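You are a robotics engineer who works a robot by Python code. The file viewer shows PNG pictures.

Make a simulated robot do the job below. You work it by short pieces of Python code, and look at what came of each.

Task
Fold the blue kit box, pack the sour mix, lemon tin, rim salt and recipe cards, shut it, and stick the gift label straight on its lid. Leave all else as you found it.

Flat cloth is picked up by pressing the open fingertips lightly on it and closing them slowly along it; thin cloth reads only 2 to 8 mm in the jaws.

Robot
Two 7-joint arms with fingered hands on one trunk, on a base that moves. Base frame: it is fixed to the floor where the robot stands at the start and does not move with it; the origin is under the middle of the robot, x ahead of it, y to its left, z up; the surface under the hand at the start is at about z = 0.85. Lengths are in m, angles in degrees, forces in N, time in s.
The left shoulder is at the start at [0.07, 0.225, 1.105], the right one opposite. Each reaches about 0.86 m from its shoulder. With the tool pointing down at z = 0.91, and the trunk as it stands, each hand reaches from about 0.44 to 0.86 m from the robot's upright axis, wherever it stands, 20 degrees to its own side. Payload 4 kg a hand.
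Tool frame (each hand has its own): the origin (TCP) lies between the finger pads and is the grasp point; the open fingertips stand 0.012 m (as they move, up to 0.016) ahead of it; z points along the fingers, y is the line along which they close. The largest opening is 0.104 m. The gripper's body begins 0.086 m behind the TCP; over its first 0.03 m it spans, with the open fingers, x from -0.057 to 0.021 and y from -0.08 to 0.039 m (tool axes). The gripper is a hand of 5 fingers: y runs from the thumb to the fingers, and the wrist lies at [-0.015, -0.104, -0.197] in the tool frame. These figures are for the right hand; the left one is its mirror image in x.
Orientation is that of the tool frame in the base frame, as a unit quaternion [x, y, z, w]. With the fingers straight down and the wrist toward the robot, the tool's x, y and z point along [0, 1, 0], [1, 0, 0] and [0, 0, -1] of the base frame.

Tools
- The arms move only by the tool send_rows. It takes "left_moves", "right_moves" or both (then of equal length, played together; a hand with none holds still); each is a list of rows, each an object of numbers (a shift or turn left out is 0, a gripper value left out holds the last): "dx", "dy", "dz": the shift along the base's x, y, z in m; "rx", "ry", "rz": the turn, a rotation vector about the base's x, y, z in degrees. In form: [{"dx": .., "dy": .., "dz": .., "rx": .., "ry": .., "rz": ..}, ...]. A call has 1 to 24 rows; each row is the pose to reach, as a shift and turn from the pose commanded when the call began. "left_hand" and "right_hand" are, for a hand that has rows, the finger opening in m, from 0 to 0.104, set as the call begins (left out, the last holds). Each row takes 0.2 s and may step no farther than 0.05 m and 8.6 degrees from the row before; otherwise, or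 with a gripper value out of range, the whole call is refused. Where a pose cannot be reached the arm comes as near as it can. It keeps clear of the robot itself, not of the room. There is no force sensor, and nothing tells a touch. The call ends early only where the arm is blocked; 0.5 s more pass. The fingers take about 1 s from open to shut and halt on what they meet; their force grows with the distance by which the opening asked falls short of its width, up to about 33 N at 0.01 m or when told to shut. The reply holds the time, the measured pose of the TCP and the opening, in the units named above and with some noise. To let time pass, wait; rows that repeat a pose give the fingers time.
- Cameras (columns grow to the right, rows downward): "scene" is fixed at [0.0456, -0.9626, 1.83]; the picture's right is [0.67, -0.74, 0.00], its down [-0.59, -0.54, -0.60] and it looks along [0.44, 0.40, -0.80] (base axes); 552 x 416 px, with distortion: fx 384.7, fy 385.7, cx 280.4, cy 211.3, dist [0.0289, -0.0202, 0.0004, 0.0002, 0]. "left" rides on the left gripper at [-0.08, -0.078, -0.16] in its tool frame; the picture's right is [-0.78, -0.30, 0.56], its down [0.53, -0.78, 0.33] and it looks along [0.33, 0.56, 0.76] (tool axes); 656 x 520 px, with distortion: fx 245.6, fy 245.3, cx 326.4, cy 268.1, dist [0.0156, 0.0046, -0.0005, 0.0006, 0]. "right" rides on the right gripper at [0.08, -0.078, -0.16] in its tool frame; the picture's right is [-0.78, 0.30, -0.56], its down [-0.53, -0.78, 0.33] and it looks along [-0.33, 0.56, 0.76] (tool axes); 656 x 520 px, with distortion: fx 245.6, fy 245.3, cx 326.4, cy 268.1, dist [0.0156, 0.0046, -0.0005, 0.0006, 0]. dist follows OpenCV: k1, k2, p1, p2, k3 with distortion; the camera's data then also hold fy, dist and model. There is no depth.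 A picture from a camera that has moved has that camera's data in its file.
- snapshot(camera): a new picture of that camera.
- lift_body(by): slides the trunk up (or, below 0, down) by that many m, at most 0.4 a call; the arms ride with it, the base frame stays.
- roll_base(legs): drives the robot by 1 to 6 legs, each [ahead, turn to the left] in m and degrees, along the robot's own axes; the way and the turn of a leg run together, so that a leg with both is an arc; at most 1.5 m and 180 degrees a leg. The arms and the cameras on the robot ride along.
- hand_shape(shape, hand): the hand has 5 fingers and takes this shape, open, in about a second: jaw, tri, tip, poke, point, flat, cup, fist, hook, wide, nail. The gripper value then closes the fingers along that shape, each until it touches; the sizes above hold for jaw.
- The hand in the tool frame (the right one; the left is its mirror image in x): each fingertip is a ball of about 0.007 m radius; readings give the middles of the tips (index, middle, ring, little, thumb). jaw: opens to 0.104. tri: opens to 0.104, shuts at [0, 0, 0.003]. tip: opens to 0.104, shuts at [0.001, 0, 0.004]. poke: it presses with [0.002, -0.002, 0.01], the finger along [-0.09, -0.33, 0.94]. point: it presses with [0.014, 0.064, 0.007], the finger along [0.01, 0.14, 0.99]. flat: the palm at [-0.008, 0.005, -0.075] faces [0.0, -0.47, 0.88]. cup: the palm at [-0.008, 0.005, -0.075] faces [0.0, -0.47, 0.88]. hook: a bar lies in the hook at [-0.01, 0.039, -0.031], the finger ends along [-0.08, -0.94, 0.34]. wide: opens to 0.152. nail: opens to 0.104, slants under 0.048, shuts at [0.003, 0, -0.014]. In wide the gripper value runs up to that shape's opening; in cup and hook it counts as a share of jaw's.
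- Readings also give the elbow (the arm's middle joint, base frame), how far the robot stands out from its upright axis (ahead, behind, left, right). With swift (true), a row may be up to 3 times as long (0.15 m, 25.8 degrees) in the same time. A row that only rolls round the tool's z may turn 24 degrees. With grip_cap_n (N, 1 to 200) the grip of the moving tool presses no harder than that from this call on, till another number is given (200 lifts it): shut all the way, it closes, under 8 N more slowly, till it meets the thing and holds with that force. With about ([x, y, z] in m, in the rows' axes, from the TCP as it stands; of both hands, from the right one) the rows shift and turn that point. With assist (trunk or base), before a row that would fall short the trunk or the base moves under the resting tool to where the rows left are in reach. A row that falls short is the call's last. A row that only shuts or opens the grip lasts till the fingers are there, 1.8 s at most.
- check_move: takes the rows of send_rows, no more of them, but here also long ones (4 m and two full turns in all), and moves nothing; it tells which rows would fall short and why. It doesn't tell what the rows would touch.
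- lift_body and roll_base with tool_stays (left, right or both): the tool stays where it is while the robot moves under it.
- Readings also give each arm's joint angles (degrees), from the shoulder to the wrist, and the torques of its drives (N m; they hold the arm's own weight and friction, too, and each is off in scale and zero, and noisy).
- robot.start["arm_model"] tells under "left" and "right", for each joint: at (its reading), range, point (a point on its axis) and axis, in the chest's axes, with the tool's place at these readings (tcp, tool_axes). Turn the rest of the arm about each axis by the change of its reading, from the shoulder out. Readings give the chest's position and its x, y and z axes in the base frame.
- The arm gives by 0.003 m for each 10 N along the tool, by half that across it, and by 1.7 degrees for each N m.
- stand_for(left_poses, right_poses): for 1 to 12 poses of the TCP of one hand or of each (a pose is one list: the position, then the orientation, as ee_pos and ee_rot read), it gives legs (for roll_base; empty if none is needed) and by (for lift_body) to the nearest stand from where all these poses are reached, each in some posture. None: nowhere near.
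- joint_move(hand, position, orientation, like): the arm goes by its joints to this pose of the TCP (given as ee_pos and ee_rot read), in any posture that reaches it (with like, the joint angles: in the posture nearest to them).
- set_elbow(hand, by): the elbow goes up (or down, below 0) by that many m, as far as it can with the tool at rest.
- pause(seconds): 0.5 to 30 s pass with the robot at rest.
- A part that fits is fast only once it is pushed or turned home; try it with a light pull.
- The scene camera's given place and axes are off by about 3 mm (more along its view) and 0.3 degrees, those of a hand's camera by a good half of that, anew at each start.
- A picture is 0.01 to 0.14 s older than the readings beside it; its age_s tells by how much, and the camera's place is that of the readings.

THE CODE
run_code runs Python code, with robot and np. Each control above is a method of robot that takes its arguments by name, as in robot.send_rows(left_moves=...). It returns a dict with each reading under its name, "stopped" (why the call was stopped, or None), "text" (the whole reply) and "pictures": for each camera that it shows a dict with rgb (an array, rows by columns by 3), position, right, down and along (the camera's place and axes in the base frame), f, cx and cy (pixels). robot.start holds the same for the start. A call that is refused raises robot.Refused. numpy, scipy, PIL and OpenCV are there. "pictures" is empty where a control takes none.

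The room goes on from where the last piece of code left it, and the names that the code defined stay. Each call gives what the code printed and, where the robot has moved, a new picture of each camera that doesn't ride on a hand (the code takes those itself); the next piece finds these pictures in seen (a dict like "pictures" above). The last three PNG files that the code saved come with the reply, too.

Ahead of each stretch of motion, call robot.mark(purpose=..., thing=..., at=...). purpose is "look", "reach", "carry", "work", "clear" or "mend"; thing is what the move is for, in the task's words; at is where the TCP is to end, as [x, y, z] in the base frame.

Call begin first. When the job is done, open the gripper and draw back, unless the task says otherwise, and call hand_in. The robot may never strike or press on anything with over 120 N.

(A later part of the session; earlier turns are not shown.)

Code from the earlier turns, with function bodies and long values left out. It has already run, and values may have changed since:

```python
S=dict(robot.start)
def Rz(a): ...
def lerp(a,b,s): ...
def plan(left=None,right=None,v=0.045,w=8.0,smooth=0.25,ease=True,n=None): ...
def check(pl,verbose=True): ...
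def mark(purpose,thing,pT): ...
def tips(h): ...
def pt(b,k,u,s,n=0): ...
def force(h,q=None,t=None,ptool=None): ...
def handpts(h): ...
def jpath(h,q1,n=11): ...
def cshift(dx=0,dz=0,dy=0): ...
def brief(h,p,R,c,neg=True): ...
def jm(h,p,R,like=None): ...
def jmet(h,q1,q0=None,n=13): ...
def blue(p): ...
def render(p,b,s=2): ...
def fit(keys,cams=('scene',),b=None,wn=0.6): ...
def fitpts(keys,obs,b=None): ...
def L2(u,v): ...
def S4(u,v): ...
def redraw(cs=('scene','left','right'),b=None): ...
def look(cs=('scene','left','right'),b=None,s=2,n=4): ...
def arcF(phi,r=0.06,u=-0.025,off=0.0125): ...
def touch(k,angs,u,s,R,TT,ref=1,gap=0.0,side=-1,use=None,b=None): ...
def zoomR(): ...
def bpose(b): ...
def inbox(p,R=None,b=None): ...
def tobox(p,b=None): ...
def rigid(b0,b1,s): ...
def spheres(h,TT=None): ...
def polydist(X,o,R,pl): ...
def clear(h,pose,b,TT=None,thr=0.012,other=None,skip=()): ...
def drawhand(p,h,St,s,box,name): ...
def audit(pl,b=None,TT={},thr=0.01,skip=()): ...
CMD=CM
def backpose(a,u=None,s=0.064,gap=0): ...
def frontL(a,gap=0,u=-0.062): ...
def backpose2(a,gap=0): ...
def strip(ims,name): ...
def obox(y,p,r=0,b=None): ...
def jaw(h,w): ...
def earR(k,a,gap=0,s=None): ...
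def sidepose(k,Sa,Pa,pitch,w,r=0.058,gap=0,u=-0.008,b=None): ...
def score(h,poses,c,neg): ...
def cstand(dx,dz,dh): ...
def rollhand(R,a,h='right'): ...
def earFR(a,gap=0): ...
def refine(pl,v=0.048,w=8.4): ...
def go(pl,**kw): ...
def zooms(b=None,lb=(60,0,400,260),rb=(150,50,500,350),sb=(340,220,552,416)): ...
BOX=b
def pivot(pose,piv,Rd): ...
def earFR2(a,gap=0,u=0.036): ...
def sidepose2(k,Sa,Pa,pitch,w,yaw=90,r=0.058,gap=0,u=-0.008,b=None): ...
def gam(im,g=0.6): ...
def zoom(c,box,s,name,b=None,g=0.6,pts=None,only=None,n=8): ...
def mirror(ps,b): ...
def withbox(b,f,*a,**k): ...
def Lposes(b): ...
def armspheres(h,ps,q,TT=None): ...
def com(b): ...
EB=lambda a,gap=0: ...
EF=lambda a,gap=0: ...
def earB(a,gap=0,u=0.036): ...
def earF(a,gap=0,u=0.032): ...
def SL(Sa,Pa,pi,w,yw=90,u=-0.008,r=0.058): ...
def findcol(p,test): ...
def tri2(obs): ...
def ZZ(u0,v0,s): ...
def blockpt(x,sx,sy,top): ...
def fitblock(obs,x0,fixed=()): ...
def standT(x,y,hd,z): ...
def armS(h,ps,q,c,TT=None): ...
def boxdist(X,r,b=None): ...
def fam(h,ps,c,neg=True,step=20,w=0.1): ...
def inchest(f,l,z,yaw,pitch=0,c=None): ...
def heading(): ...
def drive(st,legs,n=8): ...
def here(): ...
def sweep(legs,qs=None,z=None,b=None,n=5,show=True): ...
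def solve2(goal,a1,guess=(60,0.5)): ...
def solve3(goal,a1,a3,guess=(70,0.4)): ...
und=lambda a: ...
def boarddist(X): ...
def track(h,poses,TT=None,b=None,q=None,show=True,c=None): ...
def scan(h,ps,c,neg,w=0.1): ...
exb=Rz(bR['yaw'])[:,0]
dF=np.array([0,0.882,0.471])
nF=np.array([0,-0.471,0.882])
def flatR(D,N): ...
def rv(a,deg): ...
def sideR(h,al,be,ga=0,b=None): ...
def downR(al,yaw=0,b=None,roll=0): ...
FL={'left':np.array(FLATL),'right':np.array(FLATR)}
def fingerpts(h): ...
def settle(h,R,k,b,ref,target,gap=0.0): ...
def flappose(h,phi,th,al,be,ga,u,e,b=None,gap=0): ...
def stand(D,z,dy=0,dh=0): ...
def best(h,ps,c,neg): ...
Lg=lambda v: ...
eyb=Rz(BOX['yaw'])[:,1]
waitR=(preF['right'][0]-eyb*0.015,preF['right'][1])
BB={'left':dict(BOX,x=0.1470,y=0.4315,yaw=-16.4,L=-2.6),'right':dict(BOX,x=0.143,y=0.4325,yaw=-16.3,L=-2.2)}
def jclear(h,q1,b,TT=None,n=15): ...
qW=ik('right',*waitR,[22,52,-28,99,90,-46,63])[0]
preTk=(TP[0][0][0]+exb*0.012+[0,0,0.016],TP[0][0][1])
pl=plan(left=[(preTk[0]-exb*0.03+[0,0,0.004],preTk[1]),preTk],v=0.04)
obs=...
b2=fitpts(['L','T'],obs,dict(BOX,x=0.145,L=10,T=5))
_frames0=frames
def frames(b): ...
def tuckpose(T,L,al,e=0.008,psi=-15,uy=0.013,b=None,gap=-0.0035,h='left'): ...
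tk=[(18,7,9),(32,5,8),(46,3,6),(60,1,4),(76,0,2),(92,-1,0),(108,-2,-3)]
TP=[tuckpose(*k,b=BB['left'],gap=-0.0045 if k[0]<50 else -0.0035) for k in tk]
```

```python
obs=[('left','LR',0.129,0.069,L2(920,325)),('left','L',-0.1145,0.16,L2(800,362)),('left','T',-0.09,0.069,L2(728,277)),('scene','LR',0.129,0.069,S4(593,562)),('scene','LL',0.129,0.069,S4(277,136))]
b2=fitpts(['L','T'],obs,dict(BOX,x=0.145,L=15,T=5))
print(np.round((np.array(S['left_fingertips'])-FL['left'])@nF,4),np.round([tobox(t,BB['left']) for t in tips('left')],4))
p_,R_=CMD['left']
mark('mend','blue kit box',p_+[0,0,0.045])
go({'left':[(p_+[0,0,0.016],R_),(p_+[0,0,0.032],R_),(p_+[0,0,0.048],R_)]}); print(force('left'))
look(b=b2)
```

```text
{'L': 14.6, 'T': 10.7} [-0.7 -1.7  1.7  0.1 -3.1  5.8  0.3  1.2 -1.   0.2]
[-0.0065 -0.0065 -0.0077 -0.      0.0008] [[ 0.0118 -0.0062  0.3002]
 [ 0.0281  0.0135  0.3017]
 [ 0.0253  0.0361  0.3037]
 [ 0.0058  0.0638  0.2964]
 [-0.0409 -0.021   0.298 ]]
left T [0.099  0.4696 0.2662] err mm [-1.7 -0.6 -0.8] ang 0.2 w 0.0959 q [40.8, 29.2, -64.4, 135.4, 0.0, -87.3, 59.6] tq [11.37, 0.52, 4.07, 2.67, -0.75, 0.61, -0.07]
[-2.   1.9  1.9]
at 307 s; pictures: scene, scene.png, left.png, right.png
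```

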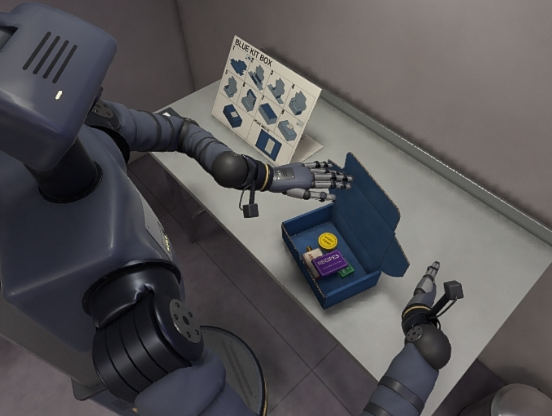

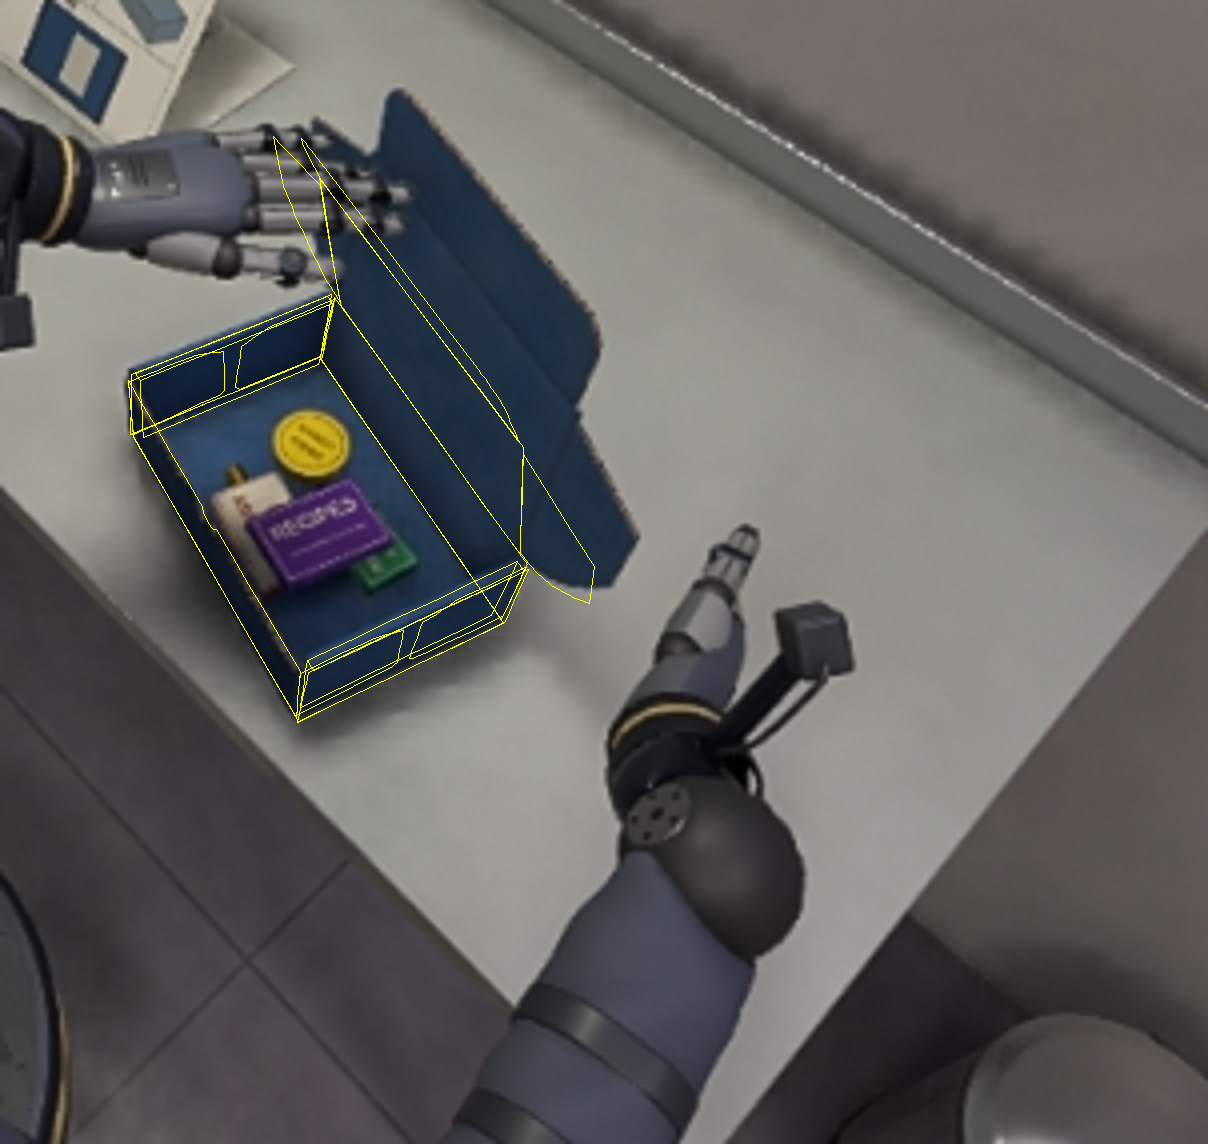

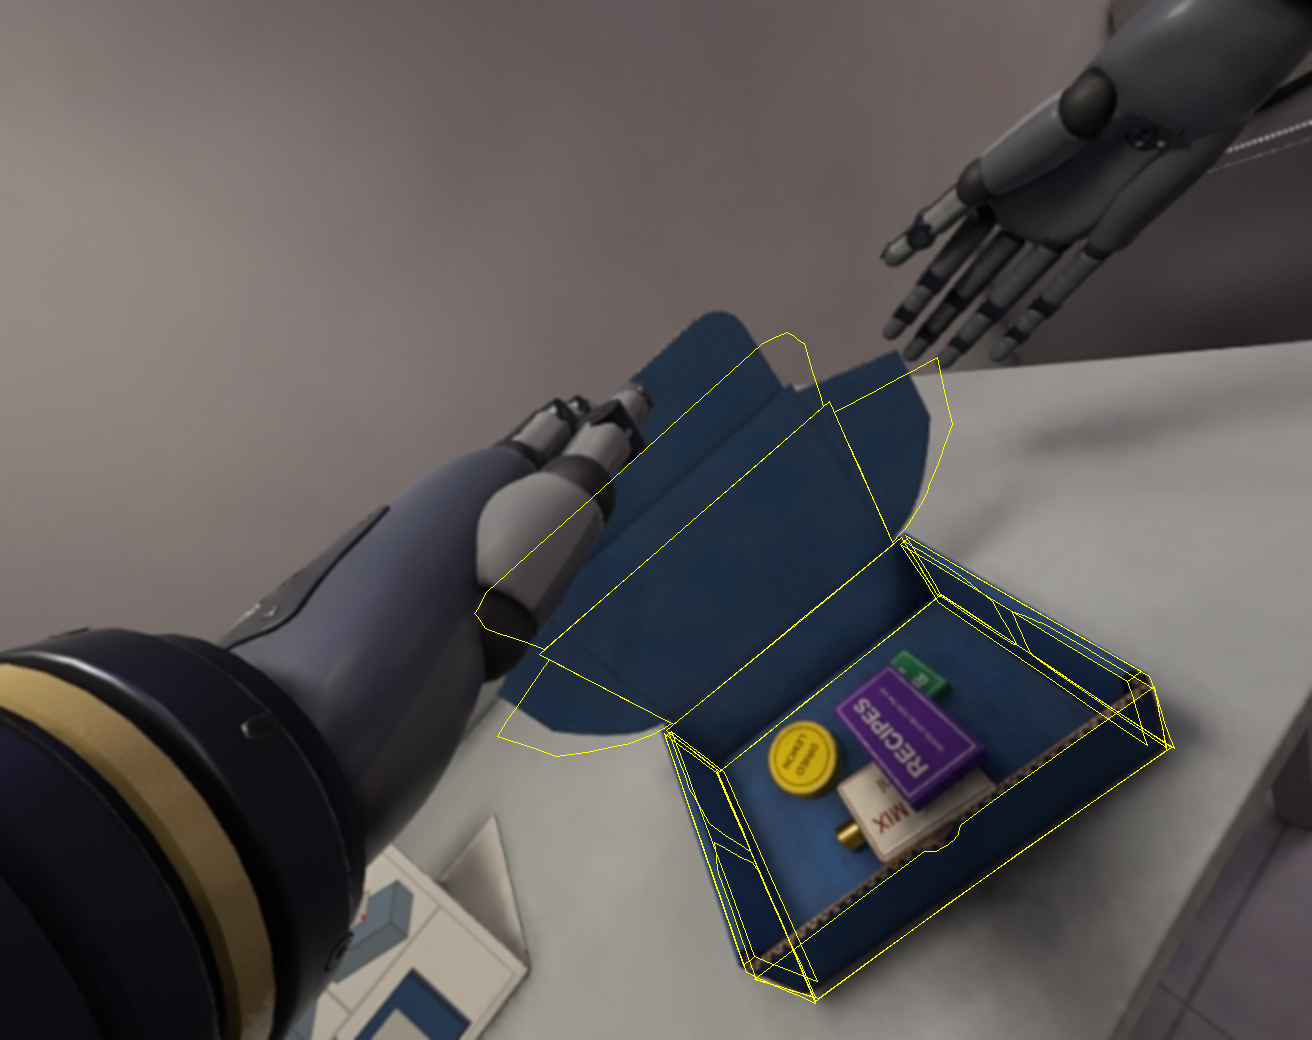

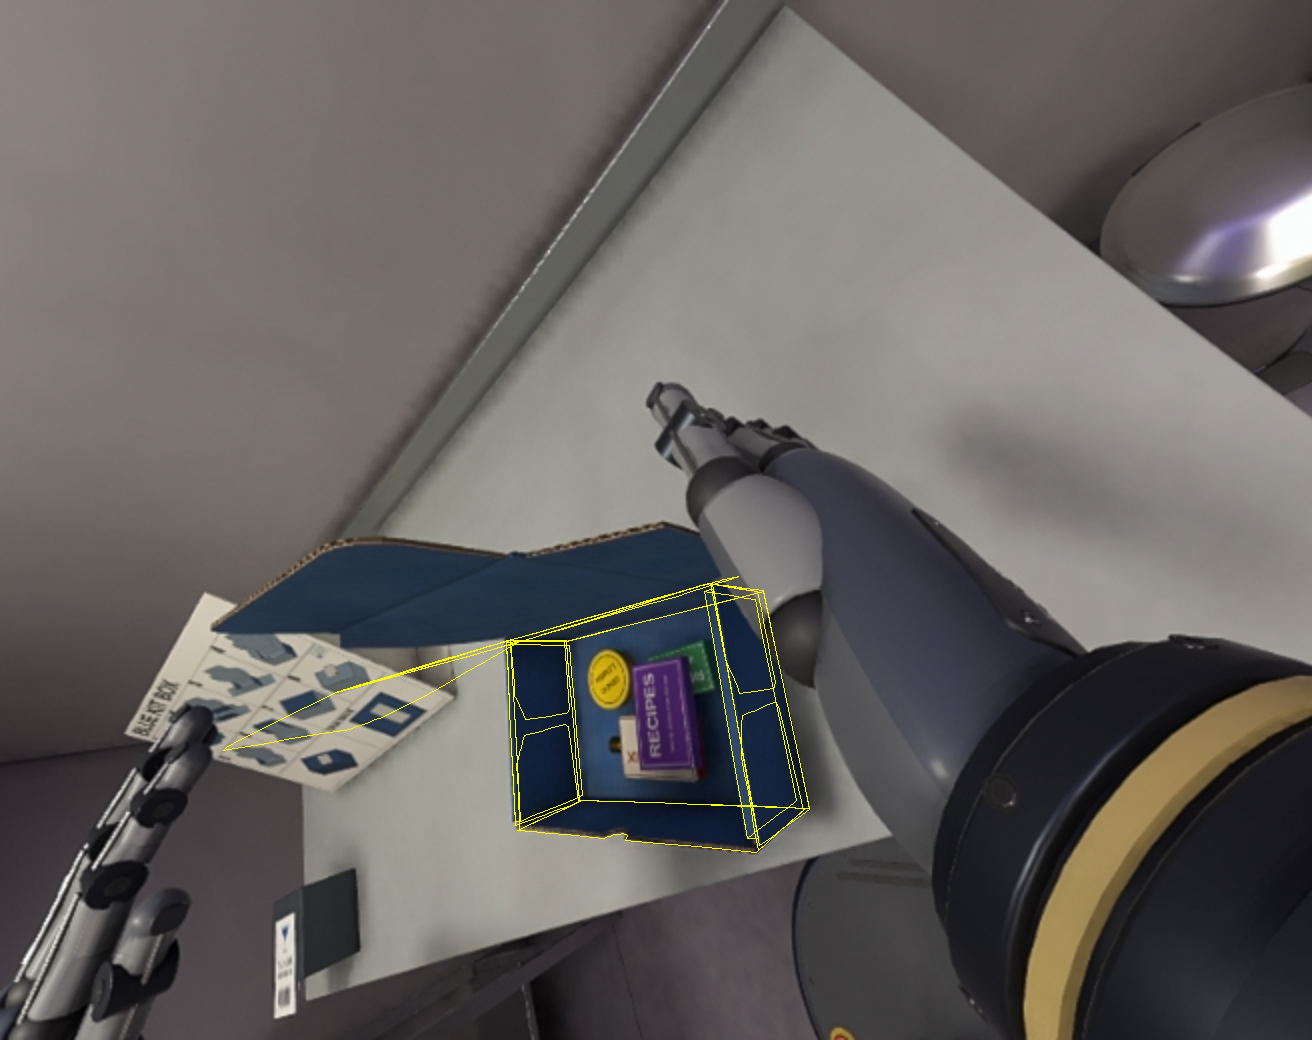

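```python
obs=[('left','LR',0.129,0.069,L2(899,351)),('left','L',-0.1145,0.16,L2(787,387)),('left','T',-0.09,0.069,L2(692,320)),('left','LL',0.129,0.069,L2(497,692)),('left','L',0.1145,0.0,L2(668,727))]
bl=fitpts(['L','T'],obs,dict(BB['left'],L=1,T=0))
obs=[('right','LR',0.129,0.069,L2(662,523)),('right','L',-0.1145,0.16,L2(514,553)),('right','T',-0.09,0.069,L2(330,546)),('right','SL',-0.0825,0.0785,L2(516,827)),('right','SR',-0.0825,0.0785,L2(756,851)),('right','B',0.1225,0.0785,L2(509,638))]
br=fitpts(['x','y','yaw','L','T'],obs,dict(BB['right'],L=1,T=0))
BB['left'].update(L=bl['L']); BB['right'].update(x=br['x'],y=br['y'],L=br['L'])
def holdpose(h,L,gap,uy,al=12,e=0.028,T=2): return tuckpose(T,L,al,e=e,psi=-15 if h=='left' else 15,uy=uy,b=BB[h],gap=gap,h=h)
def flappose(h,phi,th,al,be,ga,u,e,b=None,gap=-0.004):
    k='LR' if h=='right' else 'LL'; bb=dict(b or BB[h]); bb.update({k:phi,'L':th})
    R=sideR(h,al,be,ga,bb); Dh=Rz(bb['yaw'])@np.array([np.cos(np.radians(al)),(1 if h=='right' else -1)*np.sin(np.radians(al)),0])
    tgt=pt(bb,k,u,0.069)+Dh*e if phi<90-al else pt(bb,k,u,0.069-e,-0.007)
    return settle(h,R,k,bb,FL[h][0],tgt,gap),bb
fk1=[(0,5,55),(12,7,54),(25,7,52),(38,7,48),(51,6,42),(64,6,35),(77,6,28),(89,6,23),(101,6,20)]
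FR1=[flappose('right',f,t,a,30,0,0.112,0.024) for f,t,a in fk1]
HL=[holdpose('left',1,0.012,-0.04),holdpose('left',2,-0.005,-0.04),holdpose('left',6,-0.013,-0.04)]
for ps,bb in FR1: print(np.round(tobox(ps[0]+ps[1]@FL['right'][0],bb),3),clear('right',ps,bb,FL['right'],0.02,(HL[2][0],FL['left'])))
Nn=FR1[0][0][1]@nF; preR=(FR1[0][0][0]-Nn*0.018+exb*0.008,FR1[0][0][1])
pl=plan(right=[(CMD['right'][0]+exb*0.02-eyb*0.015,lerp(CMD['right'],preR,0.5)[1]),preR],left=[(HL[0][0][0]-exb*0.02+[0,0,0.006],HL[0][0][1]),HL[0][0]],v=0.035,w=6)
audit(pl,dict(BOX,L=1),FL,0.02)
track('right',[preR]+[f[0] for f in FR1[::2]],FL['right'],BOX); track('left',[h_[0] for h_ in HL],FL['left'],BOX); print(check(pl,False)['text'])
```

```text
{'L': -1.0, 'T': -7.3} [-2.2 -1.1  0.7 -1.2  0.7  1.3 -0.7  1.6  2.5 -2.3]
{'x': 0.144, 'y': 0.4333, 'yaw': -16.9, 'L': -1.7, 'T': 2.6} [ 0.2  0.5 -0.6 -0.4  0.8  0.1 -1.  -0.9  0.8 -0.3 -0.4  1.3]
[ 0.095 -0.167  0.192] {'LR': ('ring', -4)}
[ 0.079 -0.167  0.191] {'LR': ('ring', -4)}
[ 0.064 -0.163  0.189] {'LR': ('ring', -4)}
[ 0.052 -0.156  0.188] {'LR': ('ring', -4)}
[ 0.043 -0.147  0.19 ] {'LR': ('mid', -4)}
[ 0.036 -0.139  0.189] {'LR': ('mid', -4)}
[ 0.032 -0.129  0.189] {'LR': ('mid', -4)}
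[ 0.029 -0.12   0.189] {'LR': ('idx', -4)}
[ 0.028 -0.11   0.189] {'LR': ('idx', -4)}
left 2 {'T': ('mid', 16)}
left 3 {'T': ('mid', 11)}
left 4 {'T': ('idx', 12)}
left 5 {'T': ('link', 11)}
left 6 {'T': ('link', 10)}
right 6 {'LR': ('ring', 16)}
right 0 [0.112 0.239 0.219] [ 33  41 -25  74 108 -78  24] e 0.0 0.0 elbow [-0.25  0.09  0.29] board 0.544(-60) wall 0.453 arm-box LR 0.195
right 1 [0.093 0.255 0.219] [ 28  43 -24  81 109 -75  27] e 0.0 0.0 elbow [-0.27  0.09  0.29] board 0.533(-60) wall 0.472 arm-box LR 0.193
right 2 [0.065 0.273 0.216] [ 20  47 -22  92 108 -68  31] e 0.0 0.0 elbow [-0.31  0.08  0.28] board 0.528(-60) wall 0.500 arm-box LR 0.202
right 3 [0.053 0.31  0.216] [  9  49 -20 107 100 -53  44] e 0.0 0.0 elbow [-0.35  0.08  0.28] board 0.514(-60) wall 0.516 arm-box LR 0.212
right 4 [0.057 0.352 0.215] [ -1  41 -16 120  71 -45  70] e 0.0 0.0 elbow [-0.38  0.12  0.25] board 0.497(-60) wall 0.522 arm-box LR 0.228
right 5 [0.067 0.382 0.215] [ -4  30 -15 125  49 -49  83] e 0.0 0.0 elbow [-0.38  0.18  0.21] board 0.478(-60) wall 0.520 arm-box SR 0.211
left 0 [0.156 0.398 0.277] [ 50  17 -59 115  14 -86  55] e 0.0 0.0 elbow [0.04 0.78 0.3 ] board 0.298(-1) wall 0.411 arm-box T 0.204
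left 1 [0.149 0.401 0.26 ] [ 48  17 -61 115  12 -85  56] e 0.0 0.0 elbow [0.03 0.78 0.29] board 0.300(-1) wall 0.419 arm-box T 0.203
left 2 [-1.12420707e+11  3.30872134e+10 -5.51329238e+11] [ 18  33 -41 133   8 -76  42] e 563642518480707.5 0.3 elbow [-0.08  0.9   0.23] board 0.372(-1) wall 0.618 arm-box T 0.253
every row is in reach
left fingertips at the last pose, as now bent (base frame): [[0.618, -0.779, 1.179], [0.64, -0.767, 1.174], [0.642, -0.743, 1.169], [0.64, -0.712, 1.18], [0.565, -0.774, 1.19]]
right fingertips at the last pose, as now bent (base frame): [[0.587, -0.89, 1.043], [0.589, -0.895, 1.017], [0.574, -0.905, 1.003], [0.546, -0.924, 0.996], [0.569, -0.909, 1.09]]
at 307 s; pictures: scene
```

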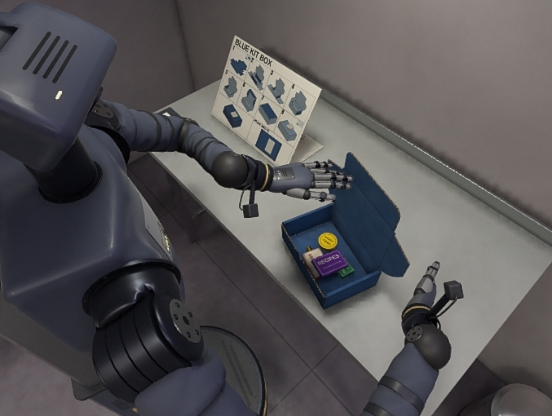

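```python
import inspect
look()
print(len(FR1)); 
for x in FR1: 
    try: print(np.round(tobox(x[0][0],BOX),3), x[1]['LR'])
    except Exception as e: print(np.round(tobox(x[0],BOX),3))
```

```text
9
[ 0.001 -0.184  0.219] 0
[-0.016 -0.182  0.217] 12
[-0.031 -0.174  0.216] 25
[-0.044 -0.161  0.214] 38
[-0.053 -0.142  0.216] 51
[-0.059 -0.122  0.216] 64
[-0.061 -0.101  0.215] 77
[-0.061 -0.084  0.215] 89
[-0.059 -0.069  0.215] 101
at 307 s; pictures: scene.png, left.png, right.png
```

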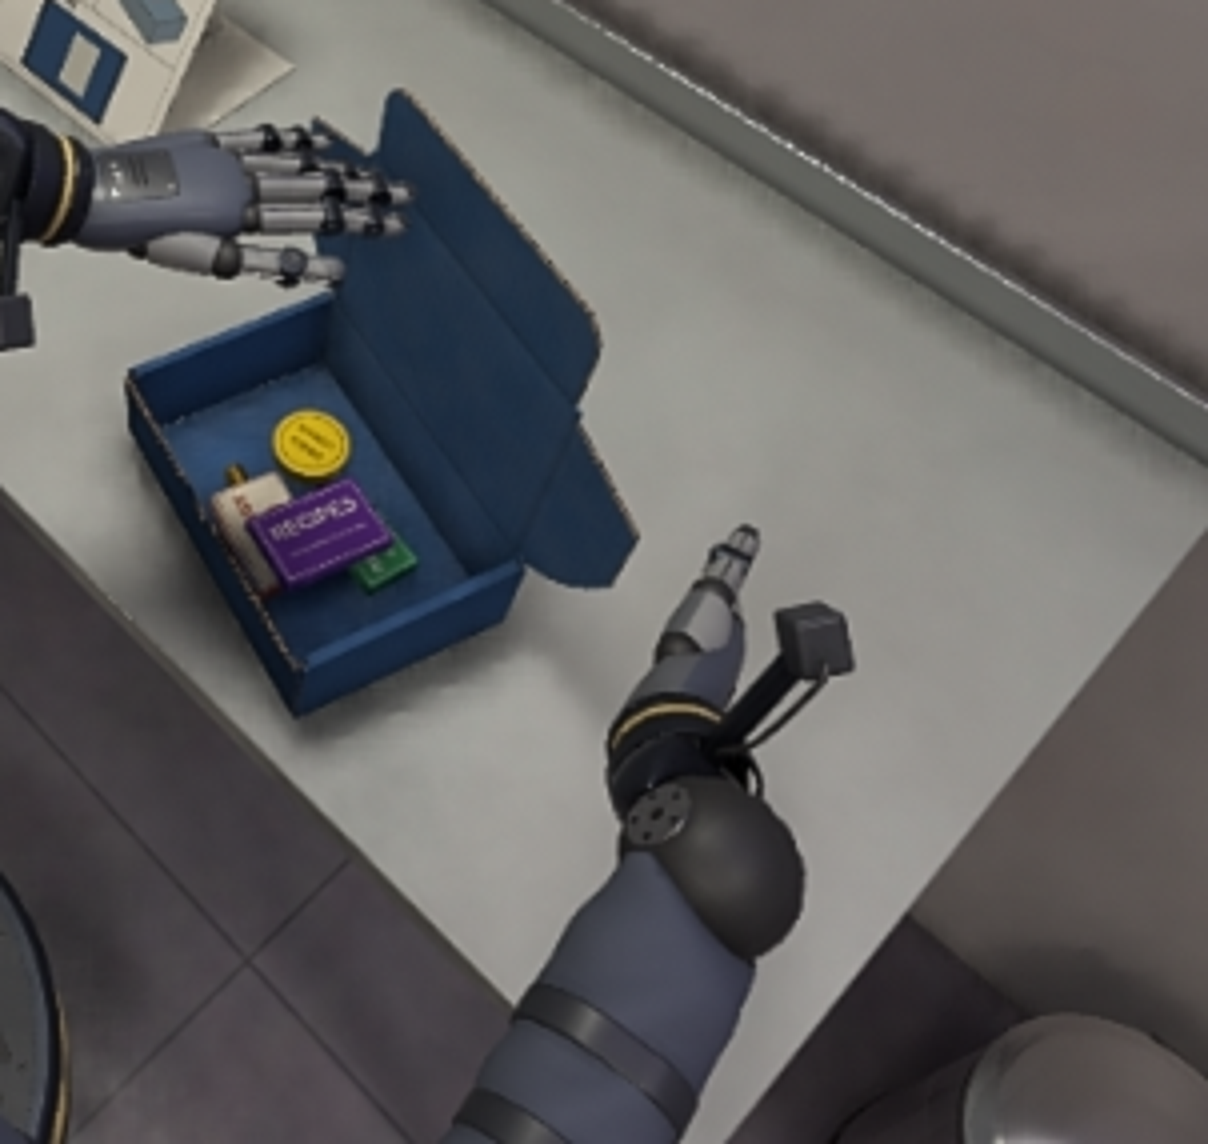

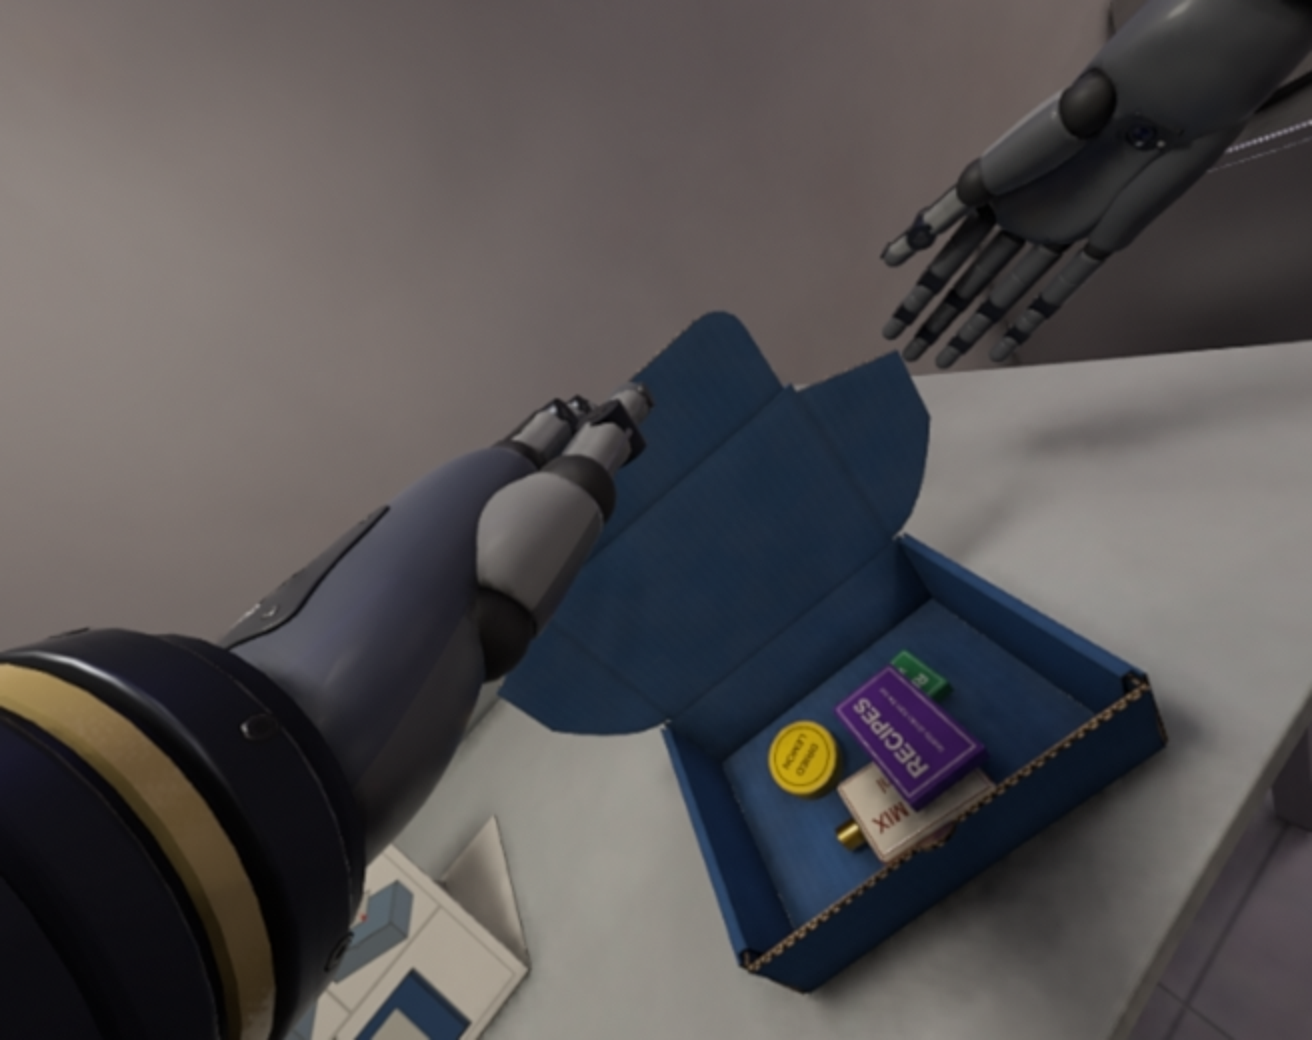

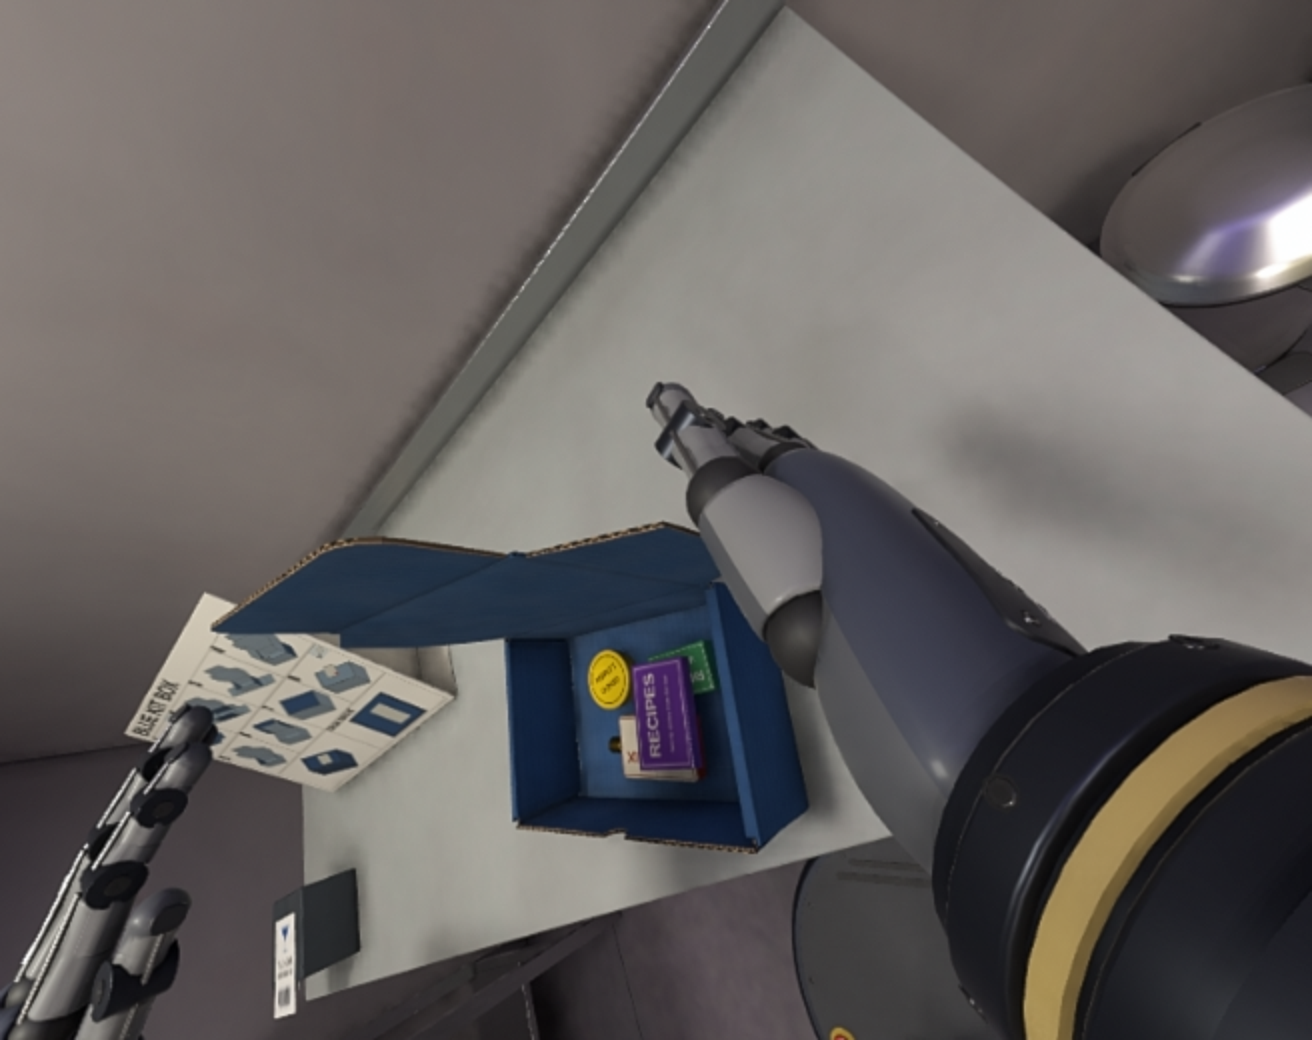

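```python
h0=holdpose('left',2,-0.003,-0.04)[0]
h1=holdpose('left',6,-0.003,-0.04)[0]; h1=(h1[0]-np.array([0,0,0.010]),h1[1])
print(np.round(tobox(HL[0][0][0]),4),np.round(tobox(h0[0]),4),np.round(tobox(h1[0]),4))
print({h:len(pl[h]) for h in pl},[np.round(pl[h][-1][0],4) for h in pl])
print(check(pl,False)['text'][:300])
F0={h:force(h) for h in ('left','right')}; print(F0)
mark('reach','blue kit box (lid flaps)',preR[0])
go(pl)
look(b=None)
print({h:force(h) for h in ('left','right')})
```

```text
[ 0.0217 -0.0286  0.2769] [ 0.0145 -0.0286  0.2619] [-0.0014 -0.0285  0.2511]
{'left': 7, 'right': 7} [array([0.1564, 0.3985, 0.2769]), array([0.1118, 0.2388, 0.2187])]
every row is in reach
left fingertips at the last pose, as now bent (base frame): [[0.618, -0.779, 1.179], [0.64, -0.767, 1.174], [0.642, -0.743, 1.169], [0.64, -0.712, 1.18], [0.565, -0.774, 1.19]]
right fingertips at the last pose, as now bent (base frame): [[0.587, -0.89, 1.043], [0.589, -0.895, 
{'left': array([-2. ,  1.9,  1.9]), 'right': array([-0.4, -0.5, -0.1])}
left T [0.1552 0.3981 0.2786] err mm [-1.2 -0.4  1.7] ang 0.2 w 0.0 q [50.3, 16.9, -59.6, 114.9, 14.0, -86.0, 54.8] tq [13.67, -0.21, 4.36, 2.95, -0.79, 0.79, 0.03]
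right T [0.1117 0.2381 0.218 ] err mm [-0.  -0.7 -0.7] ang 0.1 w 0.0 q [33.2, 42.0, -27.5, 73.9, 110.1, -76.5, 23.7] tq [13.13, 6.1, 5.45, 4.43, 1.01, 0.11, -0.24]
{'left': array([-1.8,  1.6,  1.8]), 'right': array([ 0.1, -1. , -0. ])}
at 308 s; pictures: scene, scene.png, left.png, right.png
```

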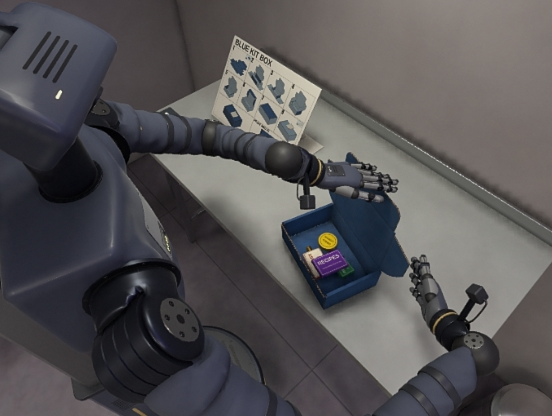

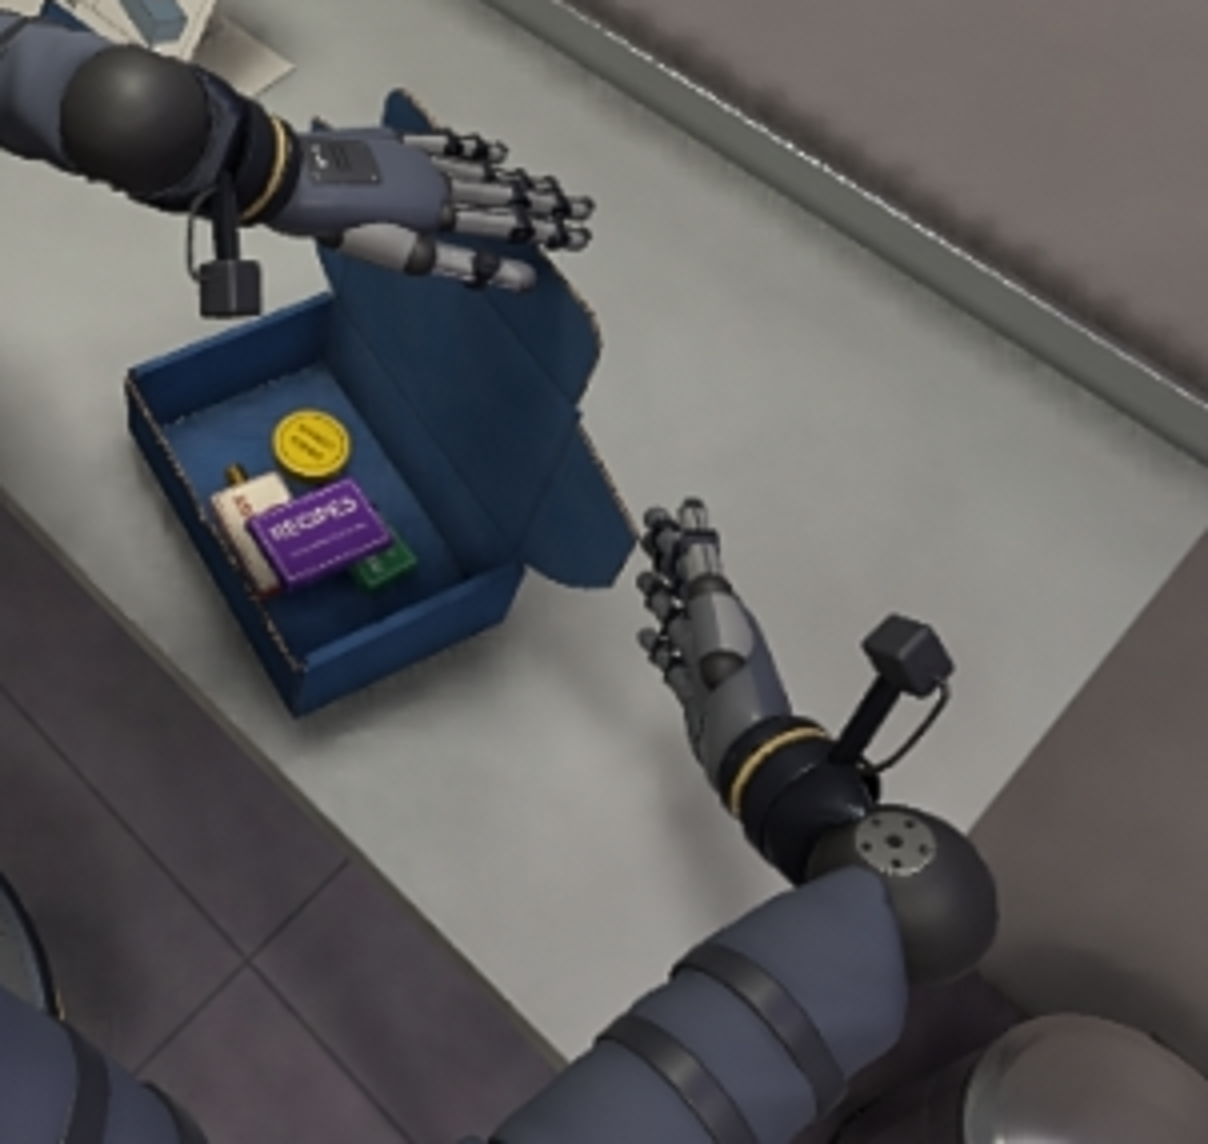

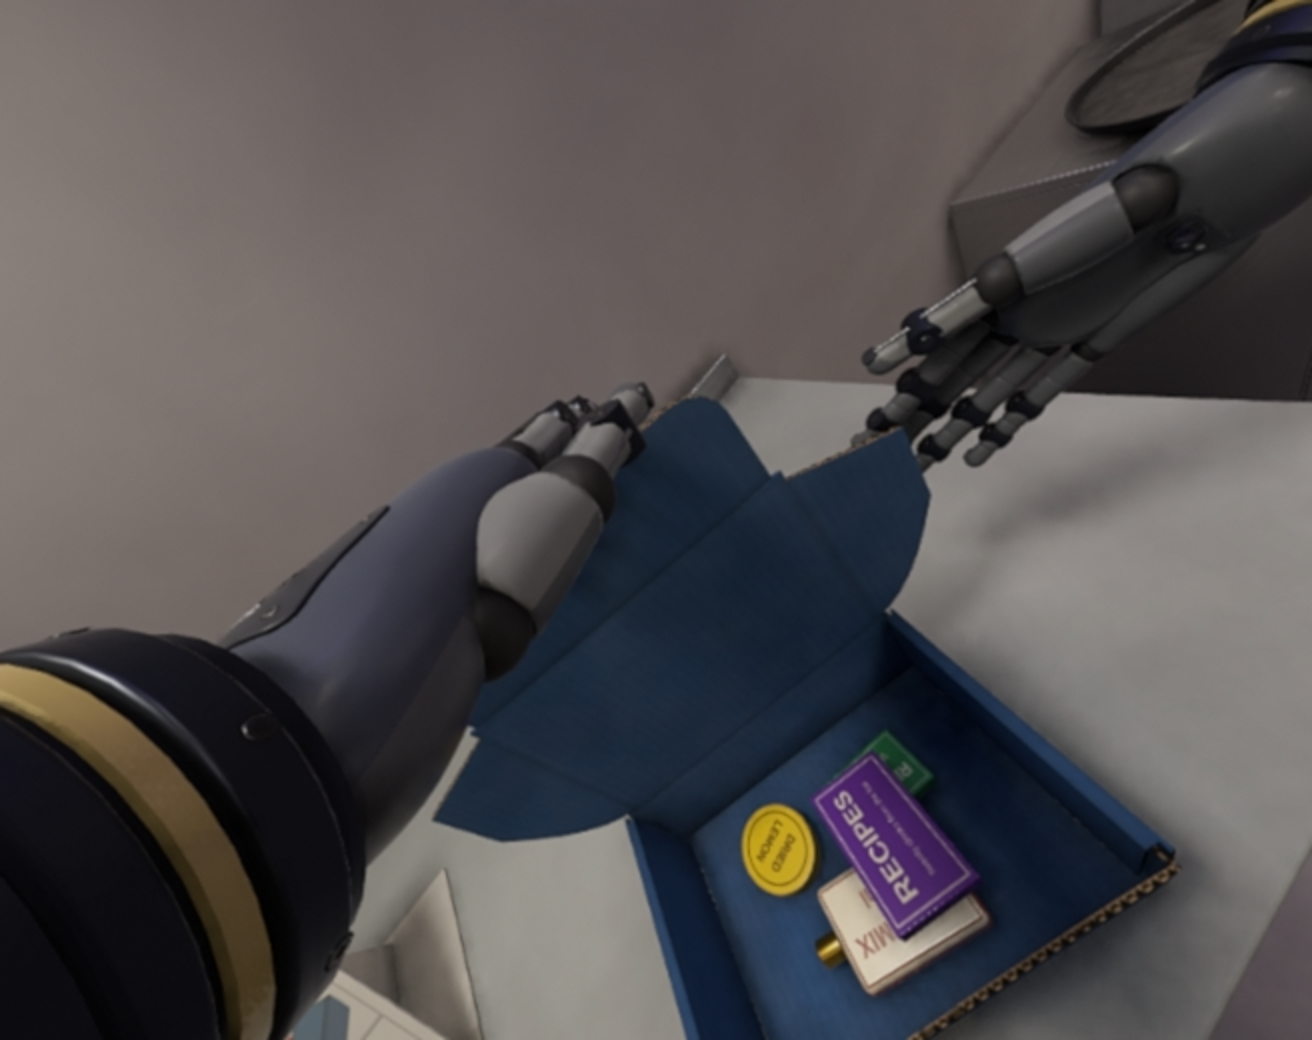

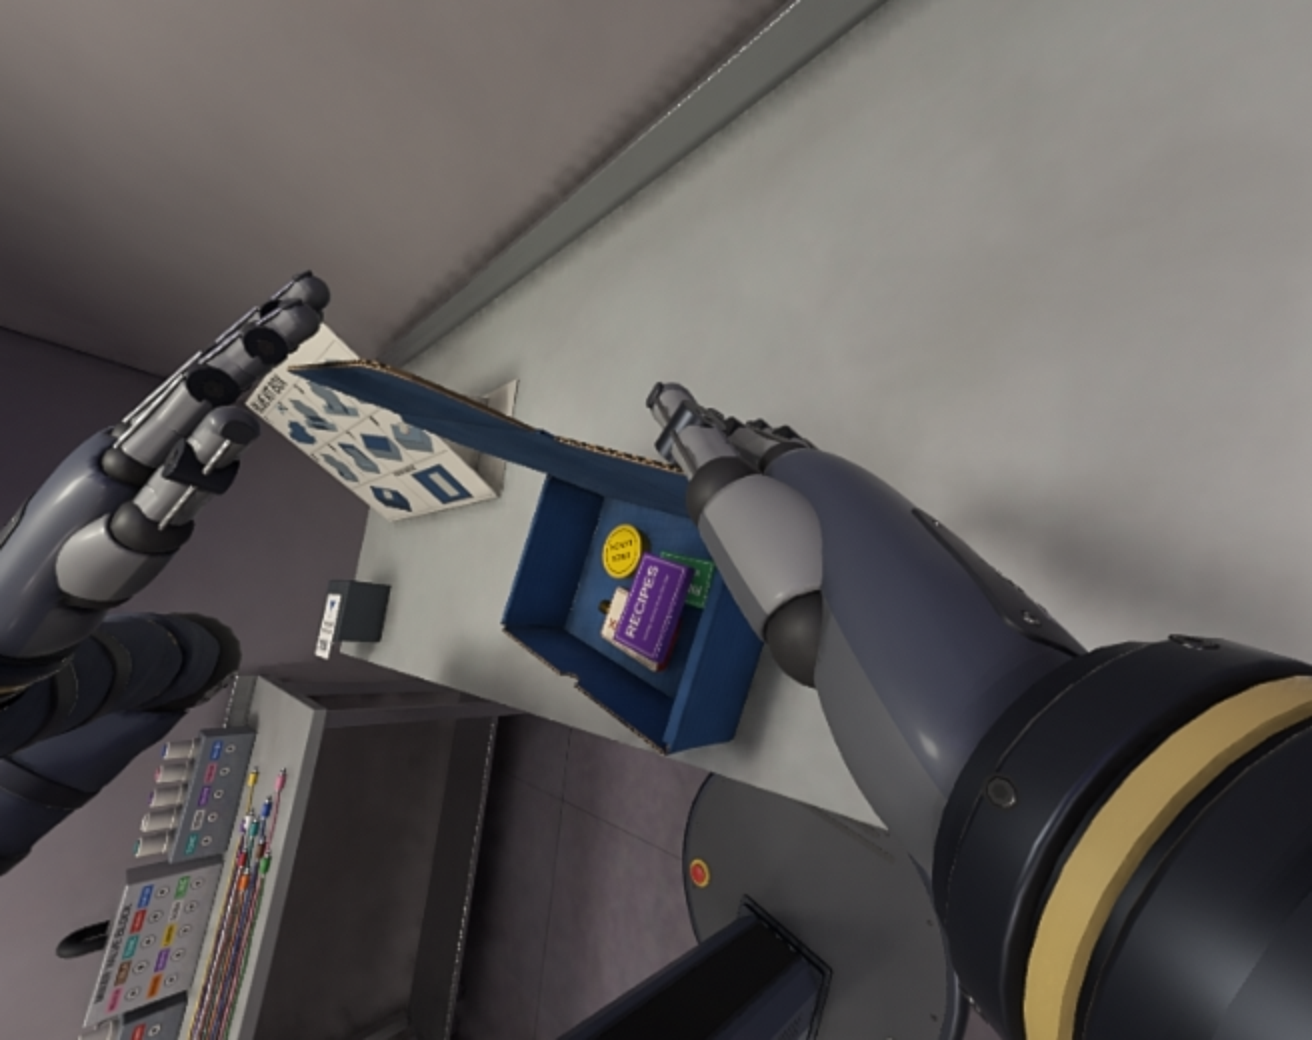

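```python
F0={h:force(h) for h in ('left','right')}
def fr(x): return x[0] if isinstance(x[1],dict) else x
FR=[fr(x) for x in FR1]
pl=plan(left=[HL[1][0],h1],right=[FR[0]],v=0.012,n=4)
mark('work','blue kit box (hold the lid, fold the right flap)',FR[-1][0])
go(pl)
look(cs=('scene',))
print({h:force(h)-F0[h] for h in ('left','right')})
zoom('right',(60,100,400,400),3,'right.png',None)
zoom('left',(200,150,620,500),3,'left.png',None)
```

```text
left T [0.1321 0.404  0.2585] err mm [-2.1 -1.   7.4] ang 2.0 w 0.0 q [46.2, 18.2, -62.3, 119.0, 8.0, -85.6, 57.1] tq [7.77, 1.18, 0.65, 0.33, 1.0, -0.37, 0.11]
right T [0.0914 0.2533 0.2195] err mm [-1.4 -1.7  0.8] ang 0.2 w 0.0 q [28.6, 44.1, -26.4, 81.0, 110.2, -73.5, 26.1] tq [12.05, 6.51, 5.81, 4.4, 1.03, -0.03, -0.24]
{'left': array([ 1.4,  0.4, 11.5]), 'right': array([ 0.9,  0.4, -0.4])}
at 310 s; pictures: scene, scene.png, right.png, left.png
```

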